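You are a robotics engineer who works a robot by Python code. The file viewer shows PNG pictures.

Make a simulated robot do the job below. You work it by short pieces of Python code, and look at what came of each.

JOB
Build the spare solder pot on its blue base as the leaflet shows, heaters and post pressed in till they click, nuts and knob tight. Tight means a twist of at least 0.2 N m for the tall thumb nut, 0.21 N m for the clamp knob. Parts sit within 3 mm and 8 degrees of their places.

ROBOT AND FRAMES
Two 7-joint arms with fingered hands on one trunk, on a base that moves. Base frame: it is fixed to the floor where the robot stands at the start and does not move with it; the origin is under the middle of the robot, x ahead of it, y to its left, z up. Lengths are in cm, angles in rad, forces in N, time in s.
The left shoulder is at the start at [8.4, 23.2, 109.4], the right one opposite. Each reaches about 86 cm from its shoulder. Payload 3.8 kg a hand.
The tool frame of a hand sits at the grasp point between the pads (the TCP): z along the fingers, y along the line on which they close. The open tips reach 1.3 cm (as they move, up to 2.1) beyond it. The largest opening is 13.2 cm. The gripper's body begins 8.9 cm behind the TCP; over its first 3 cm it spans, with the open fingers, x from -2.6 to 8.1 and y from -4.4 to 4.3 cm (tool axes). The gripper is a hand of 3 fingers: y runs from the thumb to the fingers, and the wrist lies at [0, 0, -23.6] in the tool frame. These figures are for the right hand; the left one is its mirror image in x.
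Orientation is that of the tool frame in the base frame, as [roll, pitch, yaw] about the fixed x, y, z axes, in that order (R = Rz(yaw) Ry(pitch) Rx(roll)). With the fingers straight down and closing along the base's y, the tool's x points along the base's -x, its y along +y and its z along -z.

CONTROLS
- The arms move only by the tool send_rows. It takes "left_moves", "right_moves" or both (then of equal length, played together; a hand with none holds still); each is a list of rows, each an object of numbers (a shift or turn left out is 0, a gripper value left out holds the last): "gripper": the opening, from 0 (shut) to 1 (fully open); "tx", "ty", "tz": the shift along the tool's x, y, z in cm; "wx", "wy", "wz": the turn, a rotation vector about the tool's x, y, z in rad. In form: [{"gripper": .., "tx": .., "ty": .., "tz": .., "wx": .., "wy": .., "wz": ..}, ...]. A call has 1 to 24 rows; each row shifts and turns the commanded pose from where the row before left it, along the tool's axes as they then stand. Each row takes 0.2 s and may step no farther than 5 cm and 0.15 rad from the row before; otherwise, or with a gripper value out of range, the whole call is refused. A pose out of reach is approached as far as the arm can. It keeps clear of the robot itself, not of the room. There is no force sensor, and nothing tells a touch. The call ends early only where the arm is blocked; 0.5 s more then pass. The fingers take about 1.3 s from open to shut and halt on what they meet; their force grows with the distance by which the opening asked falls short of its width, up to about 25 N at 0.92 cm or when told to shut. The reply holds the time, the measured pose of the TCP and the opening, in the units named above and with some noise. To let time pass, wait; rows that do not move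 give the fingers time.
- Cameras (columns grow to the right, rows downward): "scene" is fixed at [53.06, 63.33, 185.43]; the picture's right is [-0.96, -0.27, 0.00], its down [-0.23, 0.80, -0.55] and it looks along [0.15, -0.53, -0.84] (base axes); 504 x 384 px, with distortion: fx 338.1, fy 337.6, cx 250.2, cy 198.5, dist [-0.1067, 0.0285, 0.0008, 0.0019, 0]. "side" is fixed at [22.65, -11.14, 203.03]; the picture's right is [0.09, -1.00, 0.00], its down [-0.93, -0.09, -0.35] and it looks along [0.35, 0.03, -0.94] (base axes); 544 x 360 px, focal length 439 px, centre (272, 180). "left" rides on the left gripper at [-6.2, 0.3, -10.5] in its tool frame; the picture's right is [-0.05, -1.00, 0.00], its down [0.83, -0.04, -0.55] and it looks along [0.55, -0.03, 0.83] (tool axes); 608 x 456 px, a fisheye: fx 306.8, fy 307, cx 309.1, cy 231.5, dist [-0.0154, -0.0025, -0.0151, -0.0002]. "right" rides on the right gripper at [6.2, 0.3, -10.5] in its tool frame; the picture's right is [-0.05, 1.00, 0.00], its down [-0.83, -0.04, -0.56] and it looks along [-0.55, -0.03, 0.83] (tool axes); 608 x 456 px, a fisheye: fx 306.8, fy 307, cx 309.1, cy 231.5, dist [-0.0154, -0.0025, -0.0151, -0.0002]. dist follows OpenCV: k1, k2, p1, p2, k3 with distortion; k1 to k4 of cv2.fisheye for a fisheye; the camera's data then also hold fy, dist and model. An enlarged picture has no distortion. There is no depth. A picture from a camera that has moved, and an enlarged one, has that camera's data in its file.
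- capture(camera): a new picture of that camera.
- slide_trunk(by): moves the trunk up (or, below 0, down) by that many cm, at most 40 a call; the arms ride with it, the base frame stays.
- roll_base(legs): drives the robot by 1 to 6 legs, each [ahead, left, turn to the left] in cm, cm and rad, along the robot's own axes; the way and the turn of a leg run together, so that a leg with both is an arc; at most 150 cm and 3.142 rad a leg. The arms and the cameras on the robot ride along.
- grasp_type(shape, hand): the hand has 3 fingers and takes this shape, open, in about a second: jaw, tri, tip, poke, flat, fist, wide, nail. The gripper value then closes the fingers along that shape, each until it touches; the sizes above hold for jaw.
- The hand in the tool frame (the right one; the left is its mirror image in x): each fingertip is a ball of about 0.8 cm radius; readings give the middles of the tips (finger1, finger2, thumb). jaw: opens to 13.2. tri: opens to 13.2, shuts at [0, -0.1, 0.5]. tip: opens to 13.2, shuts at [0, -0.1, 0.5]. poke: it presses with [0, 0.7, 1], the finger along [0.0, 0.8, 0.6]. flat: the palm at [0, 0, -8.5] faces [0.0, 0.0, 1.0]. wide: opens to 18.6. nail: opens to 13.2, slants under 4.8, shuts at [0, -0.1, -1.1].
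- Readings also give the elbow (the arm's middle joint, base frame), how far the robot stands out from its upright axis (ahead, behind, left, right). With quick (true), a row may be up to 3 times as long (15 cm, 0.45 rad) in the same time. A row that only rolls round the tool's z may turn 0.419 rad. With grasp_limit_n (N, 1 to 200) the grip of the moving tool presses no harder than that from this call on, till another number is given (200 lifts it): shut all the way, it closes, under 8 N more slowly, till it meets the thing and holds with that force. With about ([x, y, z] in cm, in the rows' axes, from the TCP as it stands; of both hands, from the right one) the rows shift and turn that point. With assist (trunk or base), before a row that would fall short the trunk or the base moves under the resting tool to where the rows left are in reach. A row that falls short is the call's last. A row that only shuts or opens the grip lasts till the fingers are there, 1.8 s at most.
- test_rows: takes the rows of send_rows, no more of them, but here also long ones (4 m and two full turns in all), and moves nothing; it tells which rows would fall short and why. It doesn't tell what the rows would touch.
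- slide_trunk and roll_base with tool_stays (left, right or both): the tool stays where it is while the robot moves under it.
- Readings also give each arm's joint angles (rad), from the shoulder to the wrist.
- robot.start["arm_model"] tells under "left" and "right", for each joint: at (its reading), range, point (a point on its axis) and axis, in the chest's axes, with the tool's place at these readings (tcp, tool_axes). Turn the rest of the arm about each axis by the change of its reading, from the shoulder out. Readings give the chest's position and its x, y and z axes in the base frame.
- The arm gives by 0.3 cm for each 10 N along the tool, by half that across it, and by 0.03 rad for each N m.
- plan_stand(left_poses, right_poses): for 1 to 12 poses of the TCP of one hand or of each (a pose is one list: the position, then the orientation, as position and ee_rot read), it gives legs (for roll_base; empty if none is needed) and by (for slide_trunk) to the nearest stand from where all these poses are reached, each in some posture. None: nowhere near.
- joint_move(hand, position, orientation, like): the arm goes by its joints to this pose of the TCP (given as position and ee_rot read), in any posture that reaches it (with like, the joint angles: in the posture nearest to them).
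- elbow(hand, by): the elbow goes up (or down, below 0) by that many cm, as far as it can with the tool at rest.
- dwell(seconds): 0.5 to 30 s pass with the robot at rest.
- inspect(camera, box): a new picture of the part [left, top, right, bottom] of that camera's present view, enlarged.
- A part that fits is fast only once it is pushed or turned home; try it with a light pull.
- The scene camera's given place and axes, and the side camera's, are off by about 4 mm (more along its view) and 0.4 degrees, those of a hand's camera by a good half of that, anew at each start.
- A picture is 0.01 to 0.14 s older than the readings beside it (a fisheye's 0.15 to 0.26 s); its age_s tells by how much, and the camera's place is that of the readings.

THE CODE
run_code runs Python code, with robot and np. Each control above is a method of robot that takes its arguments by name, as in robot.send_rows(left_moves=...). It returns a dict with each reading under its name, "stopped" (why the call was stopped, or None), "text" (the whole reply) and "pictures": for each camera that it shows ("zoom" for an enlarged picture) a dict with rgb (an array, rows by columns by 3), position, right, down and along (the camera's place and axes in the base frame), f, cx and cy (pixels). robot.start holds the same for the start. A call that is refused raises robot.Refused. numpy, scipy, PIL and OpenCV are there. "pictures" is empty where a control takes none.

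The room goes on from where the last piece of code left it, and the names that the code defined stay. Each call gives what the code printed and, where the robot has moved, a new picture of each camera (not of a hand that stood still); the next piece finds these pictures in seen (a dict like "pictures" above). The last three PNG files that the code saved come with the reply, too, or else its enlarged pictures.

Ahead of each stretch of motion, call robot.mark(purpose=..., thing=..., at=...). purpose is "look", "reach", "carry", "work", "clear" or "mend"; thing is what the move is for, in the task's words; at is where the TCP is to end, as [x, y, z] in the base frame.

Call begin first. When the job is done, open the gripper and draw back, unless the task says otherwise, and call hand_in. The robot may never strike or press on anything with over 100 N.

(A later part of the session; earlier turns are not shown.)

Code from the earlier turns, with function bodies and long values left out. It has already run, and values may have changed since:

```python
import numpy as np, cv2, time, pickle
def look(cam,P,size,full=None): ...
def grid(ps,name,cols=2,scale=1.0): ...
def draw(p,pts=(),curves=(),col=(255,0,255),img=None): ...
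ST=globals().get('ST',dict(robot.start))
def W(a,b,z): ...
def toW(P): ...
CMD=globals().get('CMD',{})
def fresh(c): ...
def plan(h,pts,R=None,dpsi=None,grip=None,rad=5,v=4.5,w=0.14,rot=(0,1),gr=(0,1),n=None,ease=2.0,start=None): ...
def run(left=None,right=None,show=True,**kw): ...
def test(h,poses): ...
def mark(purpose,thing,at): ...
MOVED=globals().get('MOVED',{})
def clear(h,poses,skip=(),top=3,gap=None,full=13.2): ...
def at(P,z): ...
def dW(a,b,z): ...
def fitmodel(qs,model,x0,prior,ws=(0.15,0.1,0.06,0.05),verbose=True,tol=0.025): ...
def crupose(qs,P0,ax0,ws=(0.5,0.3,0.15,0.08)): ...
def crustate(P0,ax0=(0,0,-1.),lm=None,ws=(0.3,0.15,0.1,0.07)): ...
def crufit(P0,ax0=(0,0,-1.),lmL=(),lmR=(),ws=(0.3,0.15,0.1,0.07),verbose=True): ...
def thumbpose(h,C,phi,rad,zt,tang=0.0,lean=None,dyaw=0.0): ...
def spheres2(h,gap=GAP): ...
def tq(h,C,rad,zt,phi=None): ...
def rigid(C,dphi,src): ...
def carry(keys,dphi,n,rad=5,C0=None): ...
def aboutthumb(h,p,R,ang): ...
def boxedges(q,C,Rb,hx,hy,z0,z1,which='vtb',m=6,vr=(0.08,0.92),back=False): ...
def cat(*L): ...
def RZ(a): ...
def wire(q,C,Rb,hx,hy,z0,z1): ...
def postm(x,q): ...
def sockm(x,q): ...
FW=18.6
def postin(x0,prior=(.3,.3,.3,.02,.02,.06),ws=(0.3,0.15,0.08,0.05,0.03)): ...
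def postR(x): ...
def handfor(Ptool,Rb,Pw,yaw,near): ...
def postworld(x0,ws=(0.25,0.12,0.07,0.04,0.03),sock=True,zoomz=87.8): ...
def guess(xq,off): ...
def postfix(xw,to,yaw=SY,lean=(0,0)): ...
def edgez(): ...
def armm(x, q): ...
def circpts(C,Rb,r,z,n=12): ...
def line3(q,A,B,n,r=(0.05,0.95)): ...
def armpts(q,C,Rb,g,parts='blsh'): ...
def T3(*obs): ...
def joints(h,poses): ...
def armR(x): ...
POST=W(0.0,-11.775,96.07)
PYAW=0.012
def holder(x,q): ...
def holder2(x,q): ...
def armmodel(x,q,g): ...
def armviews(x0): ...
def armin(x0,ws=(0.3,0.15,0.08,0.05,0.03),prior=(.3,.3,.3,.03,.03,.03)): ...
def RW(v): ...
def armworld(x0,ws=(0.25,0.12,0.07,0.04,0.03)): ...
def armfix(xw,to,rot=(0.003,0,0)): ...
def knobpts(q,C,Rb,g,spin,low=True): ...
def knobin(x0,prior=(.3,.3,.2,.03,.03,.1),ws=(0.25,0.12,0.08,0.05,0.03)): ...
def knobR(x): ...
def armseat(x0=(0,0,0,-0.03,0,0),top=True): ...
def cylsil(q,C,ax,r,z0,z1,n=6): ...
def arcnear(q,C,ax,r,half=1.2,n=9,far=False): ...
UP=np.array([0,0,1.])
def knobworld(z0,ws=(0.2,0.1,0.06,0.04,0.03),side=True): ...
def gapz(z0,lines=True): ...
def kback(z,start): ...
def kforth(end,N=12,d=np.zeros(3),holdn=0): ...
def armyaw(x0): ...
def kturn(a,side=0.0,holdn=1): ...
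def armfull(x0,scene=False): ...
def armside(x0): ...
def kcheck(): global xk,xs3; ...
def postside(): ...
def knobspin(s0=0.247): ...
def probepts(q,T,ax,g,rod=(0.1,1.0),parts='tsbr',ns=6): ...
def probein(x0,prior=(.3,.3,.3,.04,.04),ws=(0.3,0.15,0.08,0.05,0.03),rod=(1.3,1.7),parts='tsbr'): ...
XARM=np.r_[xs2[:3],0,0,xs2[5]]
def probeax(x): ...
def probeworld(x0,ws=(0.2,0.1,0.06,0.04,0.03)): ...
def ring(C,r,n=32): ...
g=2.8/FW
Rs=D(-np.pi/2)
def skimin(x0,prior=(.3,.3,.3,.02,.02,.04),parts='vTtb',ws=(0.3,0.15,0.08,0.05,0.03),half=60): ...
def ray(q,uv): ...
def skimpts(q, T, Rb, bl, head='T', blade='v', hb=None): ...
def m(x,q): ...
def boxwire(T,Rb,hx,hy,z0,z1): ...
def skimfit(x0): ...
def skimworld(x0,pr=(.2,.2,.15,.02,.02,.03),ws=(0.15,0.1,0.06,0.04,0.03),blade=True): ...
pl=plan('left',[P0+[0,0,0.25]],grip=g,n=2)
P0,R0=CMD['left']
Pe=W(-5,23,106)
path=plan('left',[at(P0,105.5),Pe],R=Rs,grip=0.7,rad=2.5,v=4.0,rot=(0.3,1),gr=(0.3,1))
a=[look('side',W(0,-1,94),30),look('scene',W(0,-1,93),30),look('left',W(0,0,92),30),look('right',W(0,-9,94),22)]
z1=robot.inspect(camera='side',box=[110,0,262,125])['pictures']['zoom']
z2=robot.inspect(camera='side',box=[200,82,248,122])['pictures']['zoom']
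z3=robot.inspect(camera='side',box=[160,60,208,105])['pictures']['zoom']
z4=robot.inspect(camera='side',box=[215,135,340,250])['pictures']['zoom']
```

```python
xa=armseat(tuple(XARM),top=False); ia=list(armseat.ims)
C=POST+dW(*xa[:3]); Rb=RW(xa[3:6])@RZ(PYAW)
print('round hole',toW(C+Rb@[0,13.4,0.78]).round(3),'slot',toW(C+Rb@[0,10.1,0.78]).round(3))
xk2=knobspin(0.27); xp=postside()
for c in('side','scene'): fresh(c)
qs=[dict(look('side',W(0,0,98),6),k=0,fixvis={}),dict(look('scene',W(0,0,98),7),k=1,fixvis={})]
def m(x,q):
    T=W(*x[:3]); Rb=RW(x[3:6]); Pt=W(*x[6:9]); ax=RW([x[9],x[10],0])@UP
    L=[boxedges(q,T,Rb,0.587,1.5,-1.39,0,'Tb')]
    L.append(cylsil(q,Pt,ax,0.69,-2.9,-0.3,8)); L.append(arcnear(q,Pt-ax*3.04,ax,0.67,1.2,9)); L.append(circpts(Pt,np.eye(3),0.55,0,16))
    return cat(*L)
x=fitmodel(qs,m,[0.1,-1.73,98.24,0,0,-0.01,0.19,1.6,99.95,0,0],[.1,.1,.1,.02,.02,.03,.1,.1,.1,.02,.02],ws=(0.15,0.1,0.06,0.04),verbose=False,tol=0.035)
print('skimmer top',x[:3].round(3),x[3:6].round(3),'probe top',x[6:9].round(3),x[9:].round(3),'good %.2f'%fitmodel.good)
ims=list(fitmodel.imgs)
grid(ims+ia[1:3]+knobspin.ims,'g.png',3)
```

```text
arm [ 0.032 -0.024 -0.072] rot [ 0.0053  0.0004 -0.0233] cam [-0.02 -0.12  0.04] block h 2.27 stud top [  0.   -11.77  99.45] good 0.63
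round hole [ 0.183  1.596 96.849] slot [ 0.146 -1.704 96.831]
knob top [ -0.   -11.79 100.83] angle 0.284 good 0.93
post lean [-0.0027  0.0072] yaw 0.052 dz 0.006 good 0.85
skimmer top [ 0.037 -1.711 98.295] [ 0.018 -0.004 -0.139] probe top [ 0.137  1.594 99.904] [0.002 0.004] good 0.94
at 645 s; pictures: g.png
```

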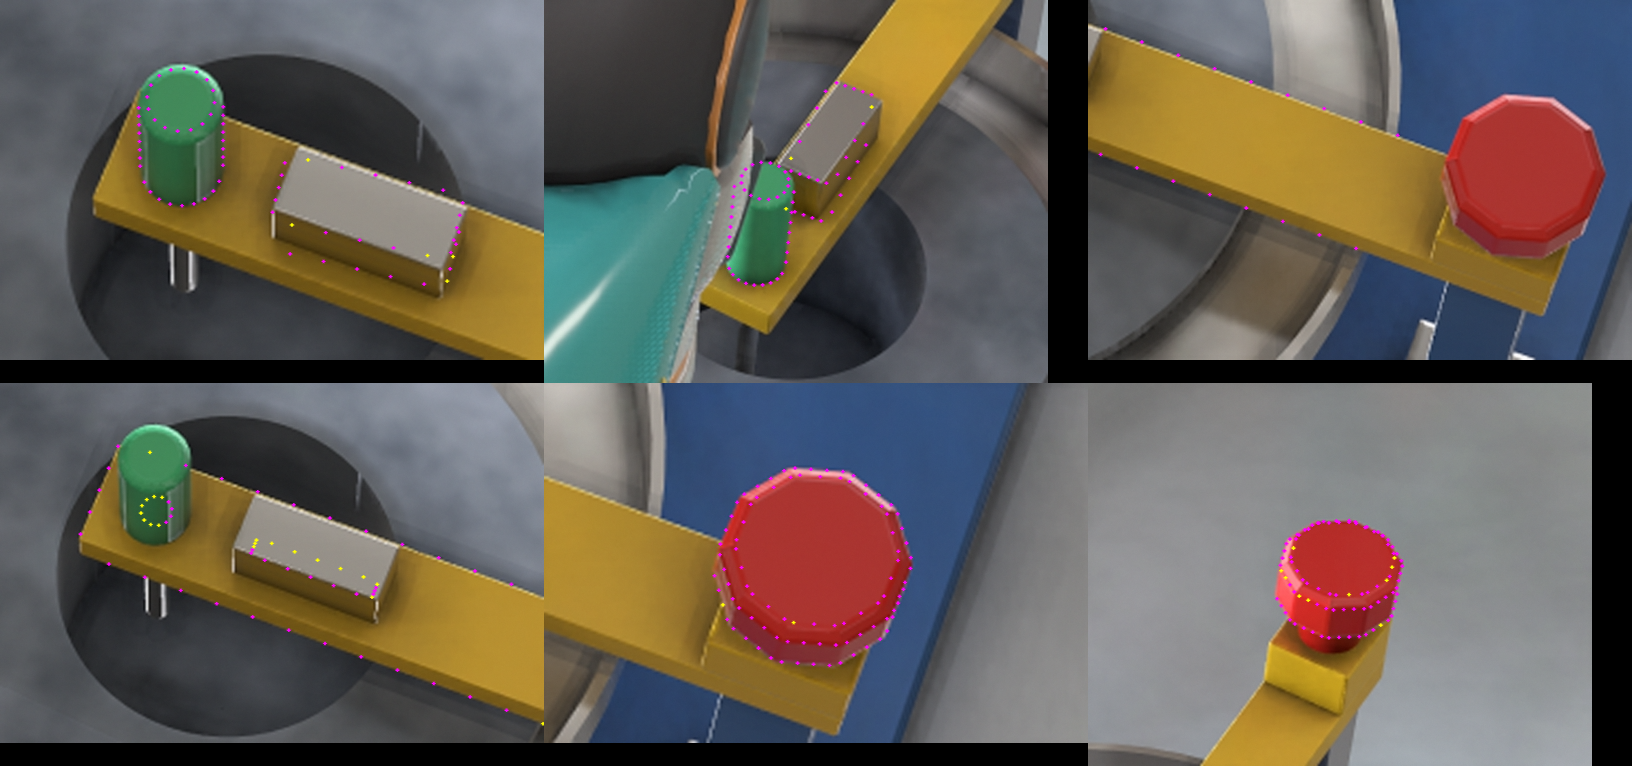

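```python
for q in qs: q['fixvis']={}
def m(x,q):
    T=W(*x[:3]); Rb=RW(x[3:6])@RZ(0); Pt=W(*x[6:9]); ax=RW([x[9],x[10],0])@UP
    L=[boxedges(q,T,Rb,0.587,1.5,-1.39,0,'Tb')]
    L.append(cylsil(q,Pt,ax,0.69,-2.9,-0.3,8)); L.append(arcnear(q,Pt-ax*3.04,ax,0.67,1.2,9)); L.append(circpts(Pt,np.eye(3),0.55,0,16))
    return cat(*L)
x=fitmodel(qs,m,[0.1,-1.73,98.24,0,0,-0.01,0.15,1.6,99.92,0,0],[.1,.1,.1,.02,.02,.03,.1,.1,.1,.02,.02],ws=(0.15,0.1,0.06,0.04),verbose=False,tol=0.035)
print('skimmer top',x[:3].round(3),x[3:6].round(3),'probe top',x[6:9].round(3),x[9:].round(3),'good %.2f'%fitmodel.good)
ims=list(fitmodel.imgs)
try:
    P,a=crupose([look('side',W(0,0,95),16),look('scene',W(0,0,95),16)],W(0.06,0.05,95.06),UP,ws=(0.2,0.1,0.06))
    print('crucible',toW(P).round(2),a.round(3))
except Exception as e: print(e)
fresh('right'); fresh('left')
nn=[look('right',W(9.96,-5.75,94),7),look('right',W(-9.96,-5.75,94),7),look('side',W(0,11.5,94),6),look('right',at(POST,86),6)]
grid(ims+nn,'g.png',3)
print(ST['left_finger_gap'],ST.get('right_finger_gap'),toW(np.array(ST['left_position'])))
```

```text
skimmer top [ 0.061 -1.725 98.289] [ 0.007  0.002 -0.009] probe top [ 0.126  1.588 99.902] [ 0.006 -0.002] good 0.99
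fit good 174/240 x [-0.05   0.001 -0.038 -0.084 -0.018] sd [0.003 0.002 0.006 0.001 0.001]
crucible [ 0.01  0.04 95.02] [-0.083 -0.018  0.996]
12.74 13.12 [ -5.446   22.7314 105.83  ]
at 645 s; pictures: g.png
```

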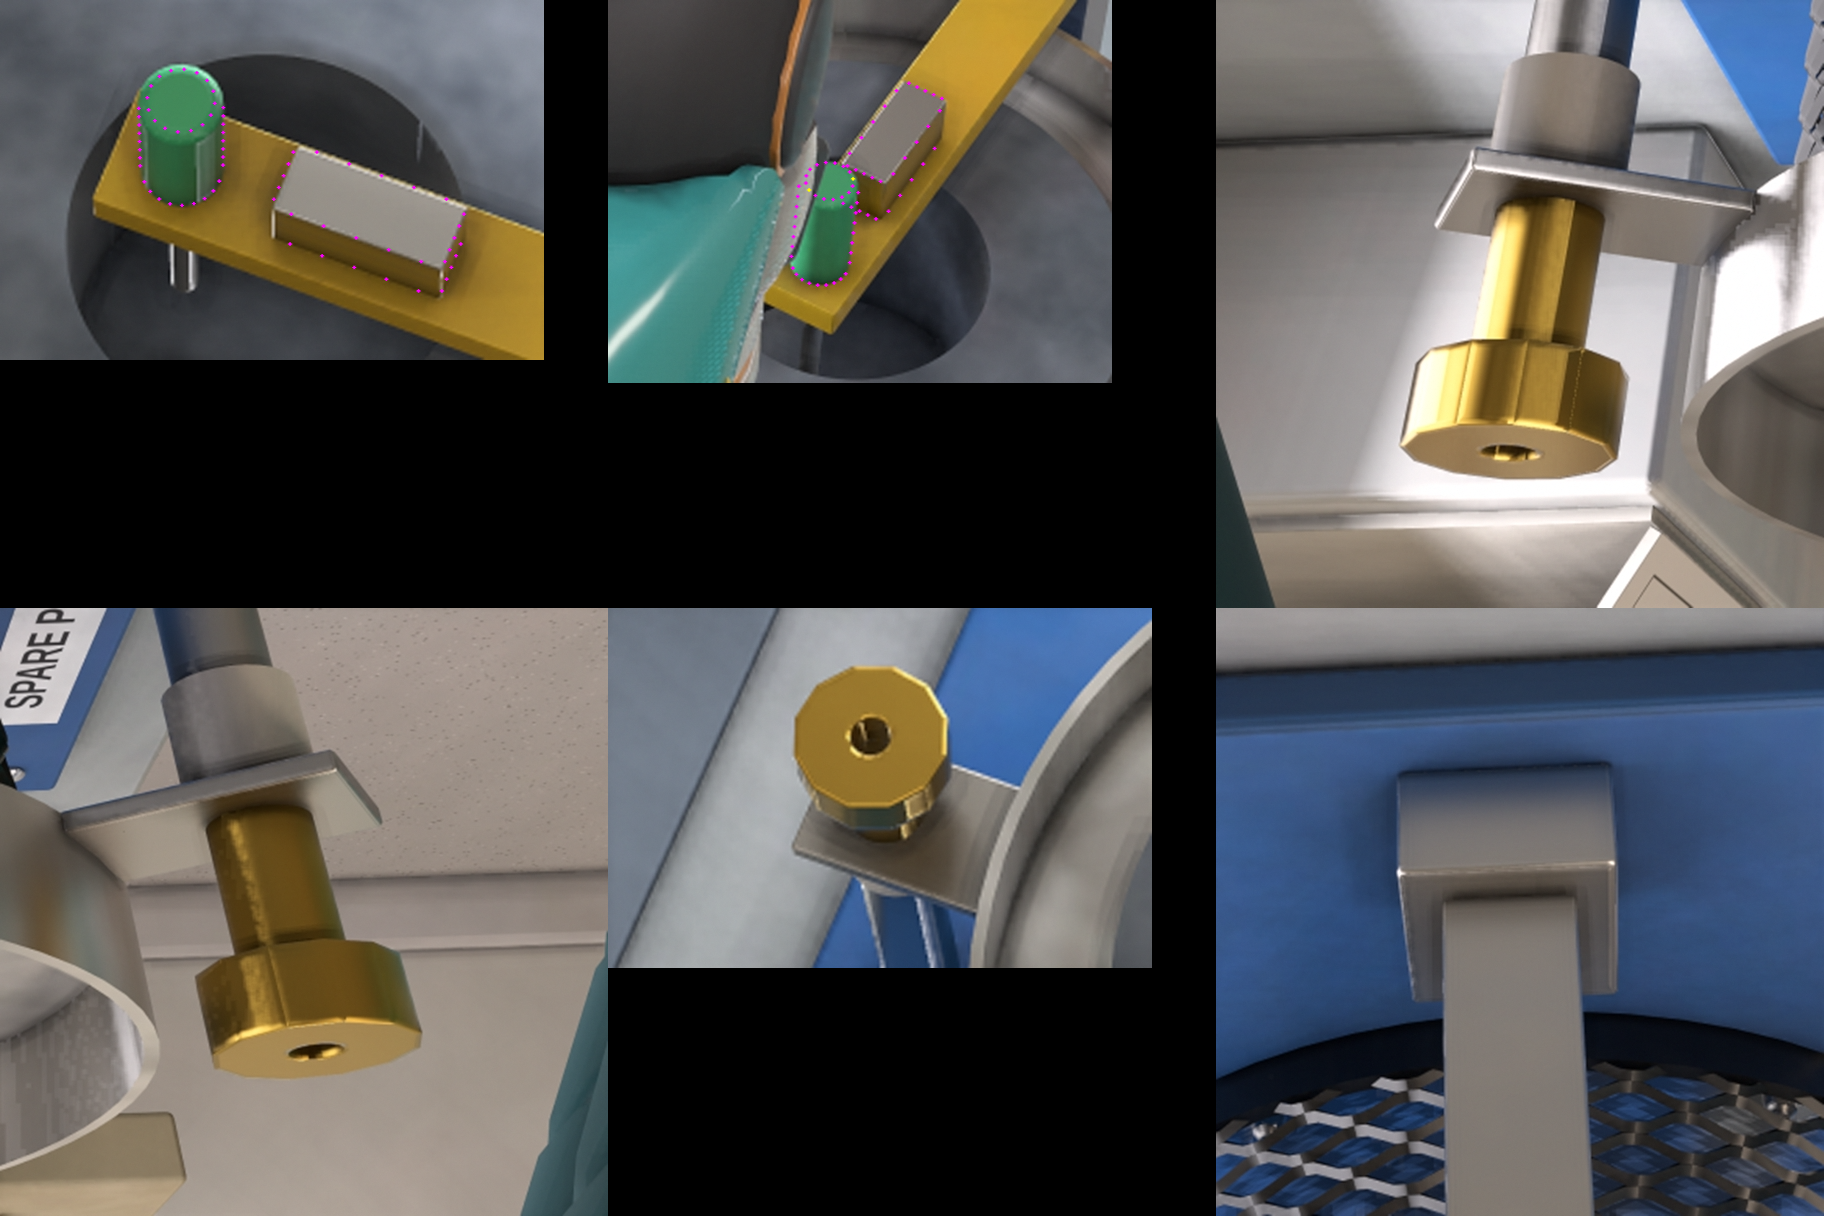

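```python
Cc=W(0.06,0.05,95.06)
qs2=[dict(look('right',W(0,0,95),16),k=0),dict(look('side',W(0,0,95),16),k=1),dict(look('scene',W(0,0,95),16),k=2),dict(look('left',W(0,5,95),14),k=3)]
ims=[draw(q,curves=[ring(Cc,3.39,60),ring(Cc-[0,0,0.4],6.8,90),ring(W(0,0,95.05),9.25,90)]) for q in qs2]
grid(ims+[qs2[0],qs2[1]],'g.png',3,1.2)
```

```text
at 645 s; pictures: none, as the robot has not moved
```

View /workdir/runs/start0/g.png

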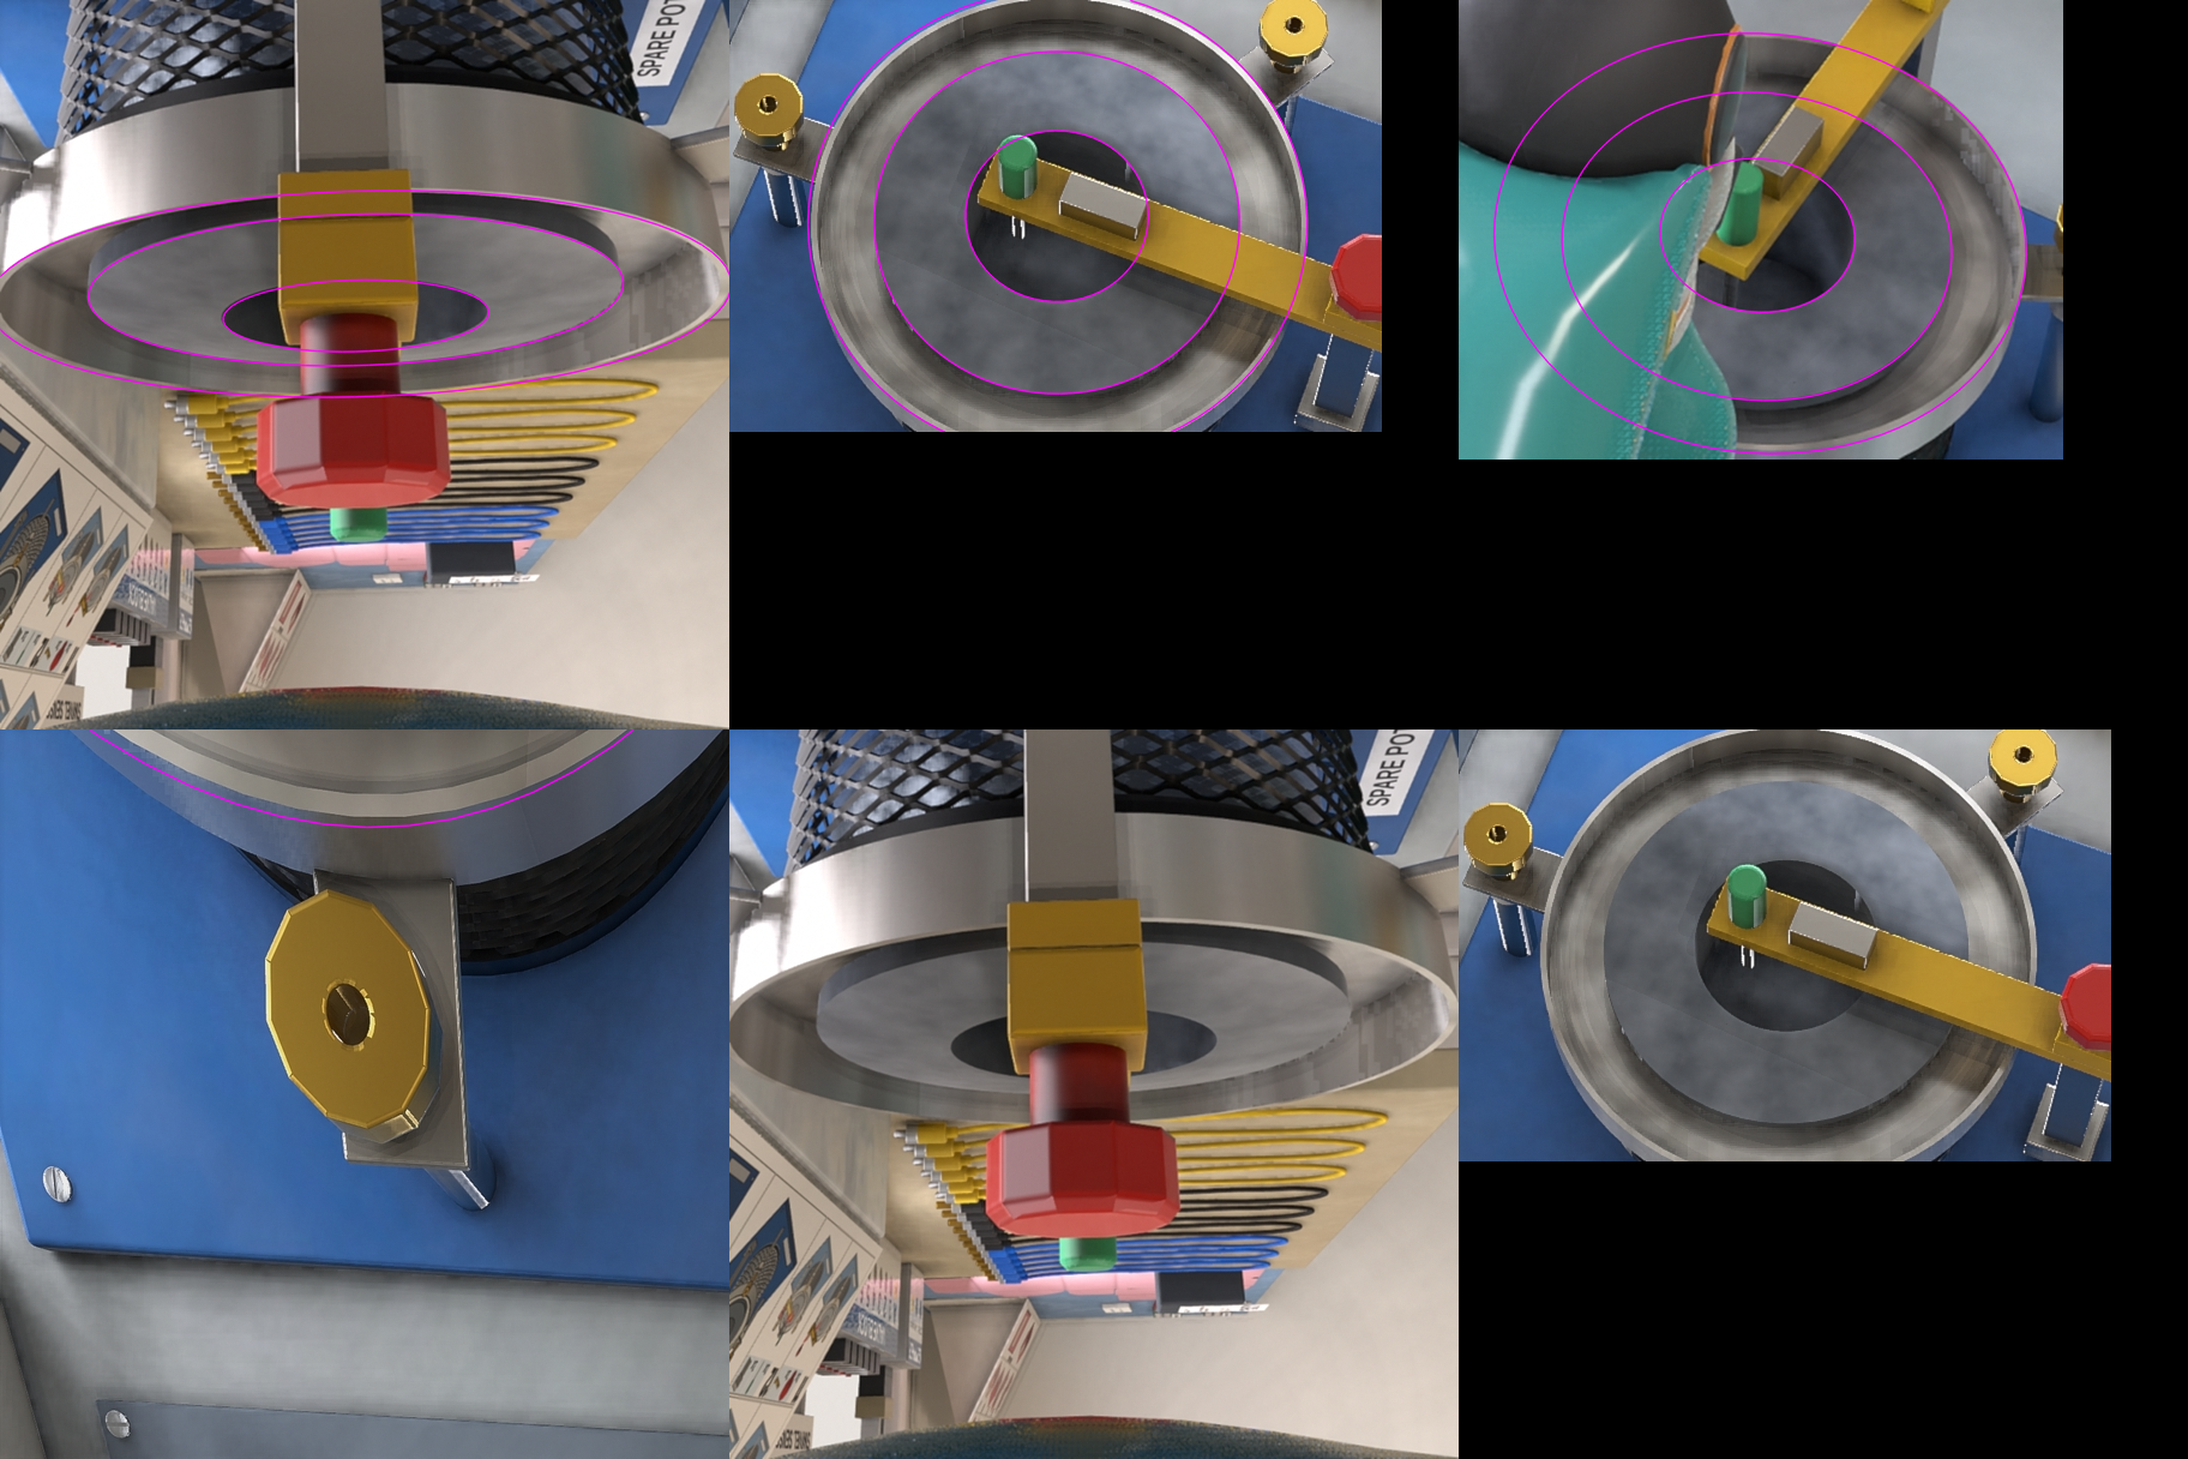

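Request:
hand_in()

```text
Handed in.
```

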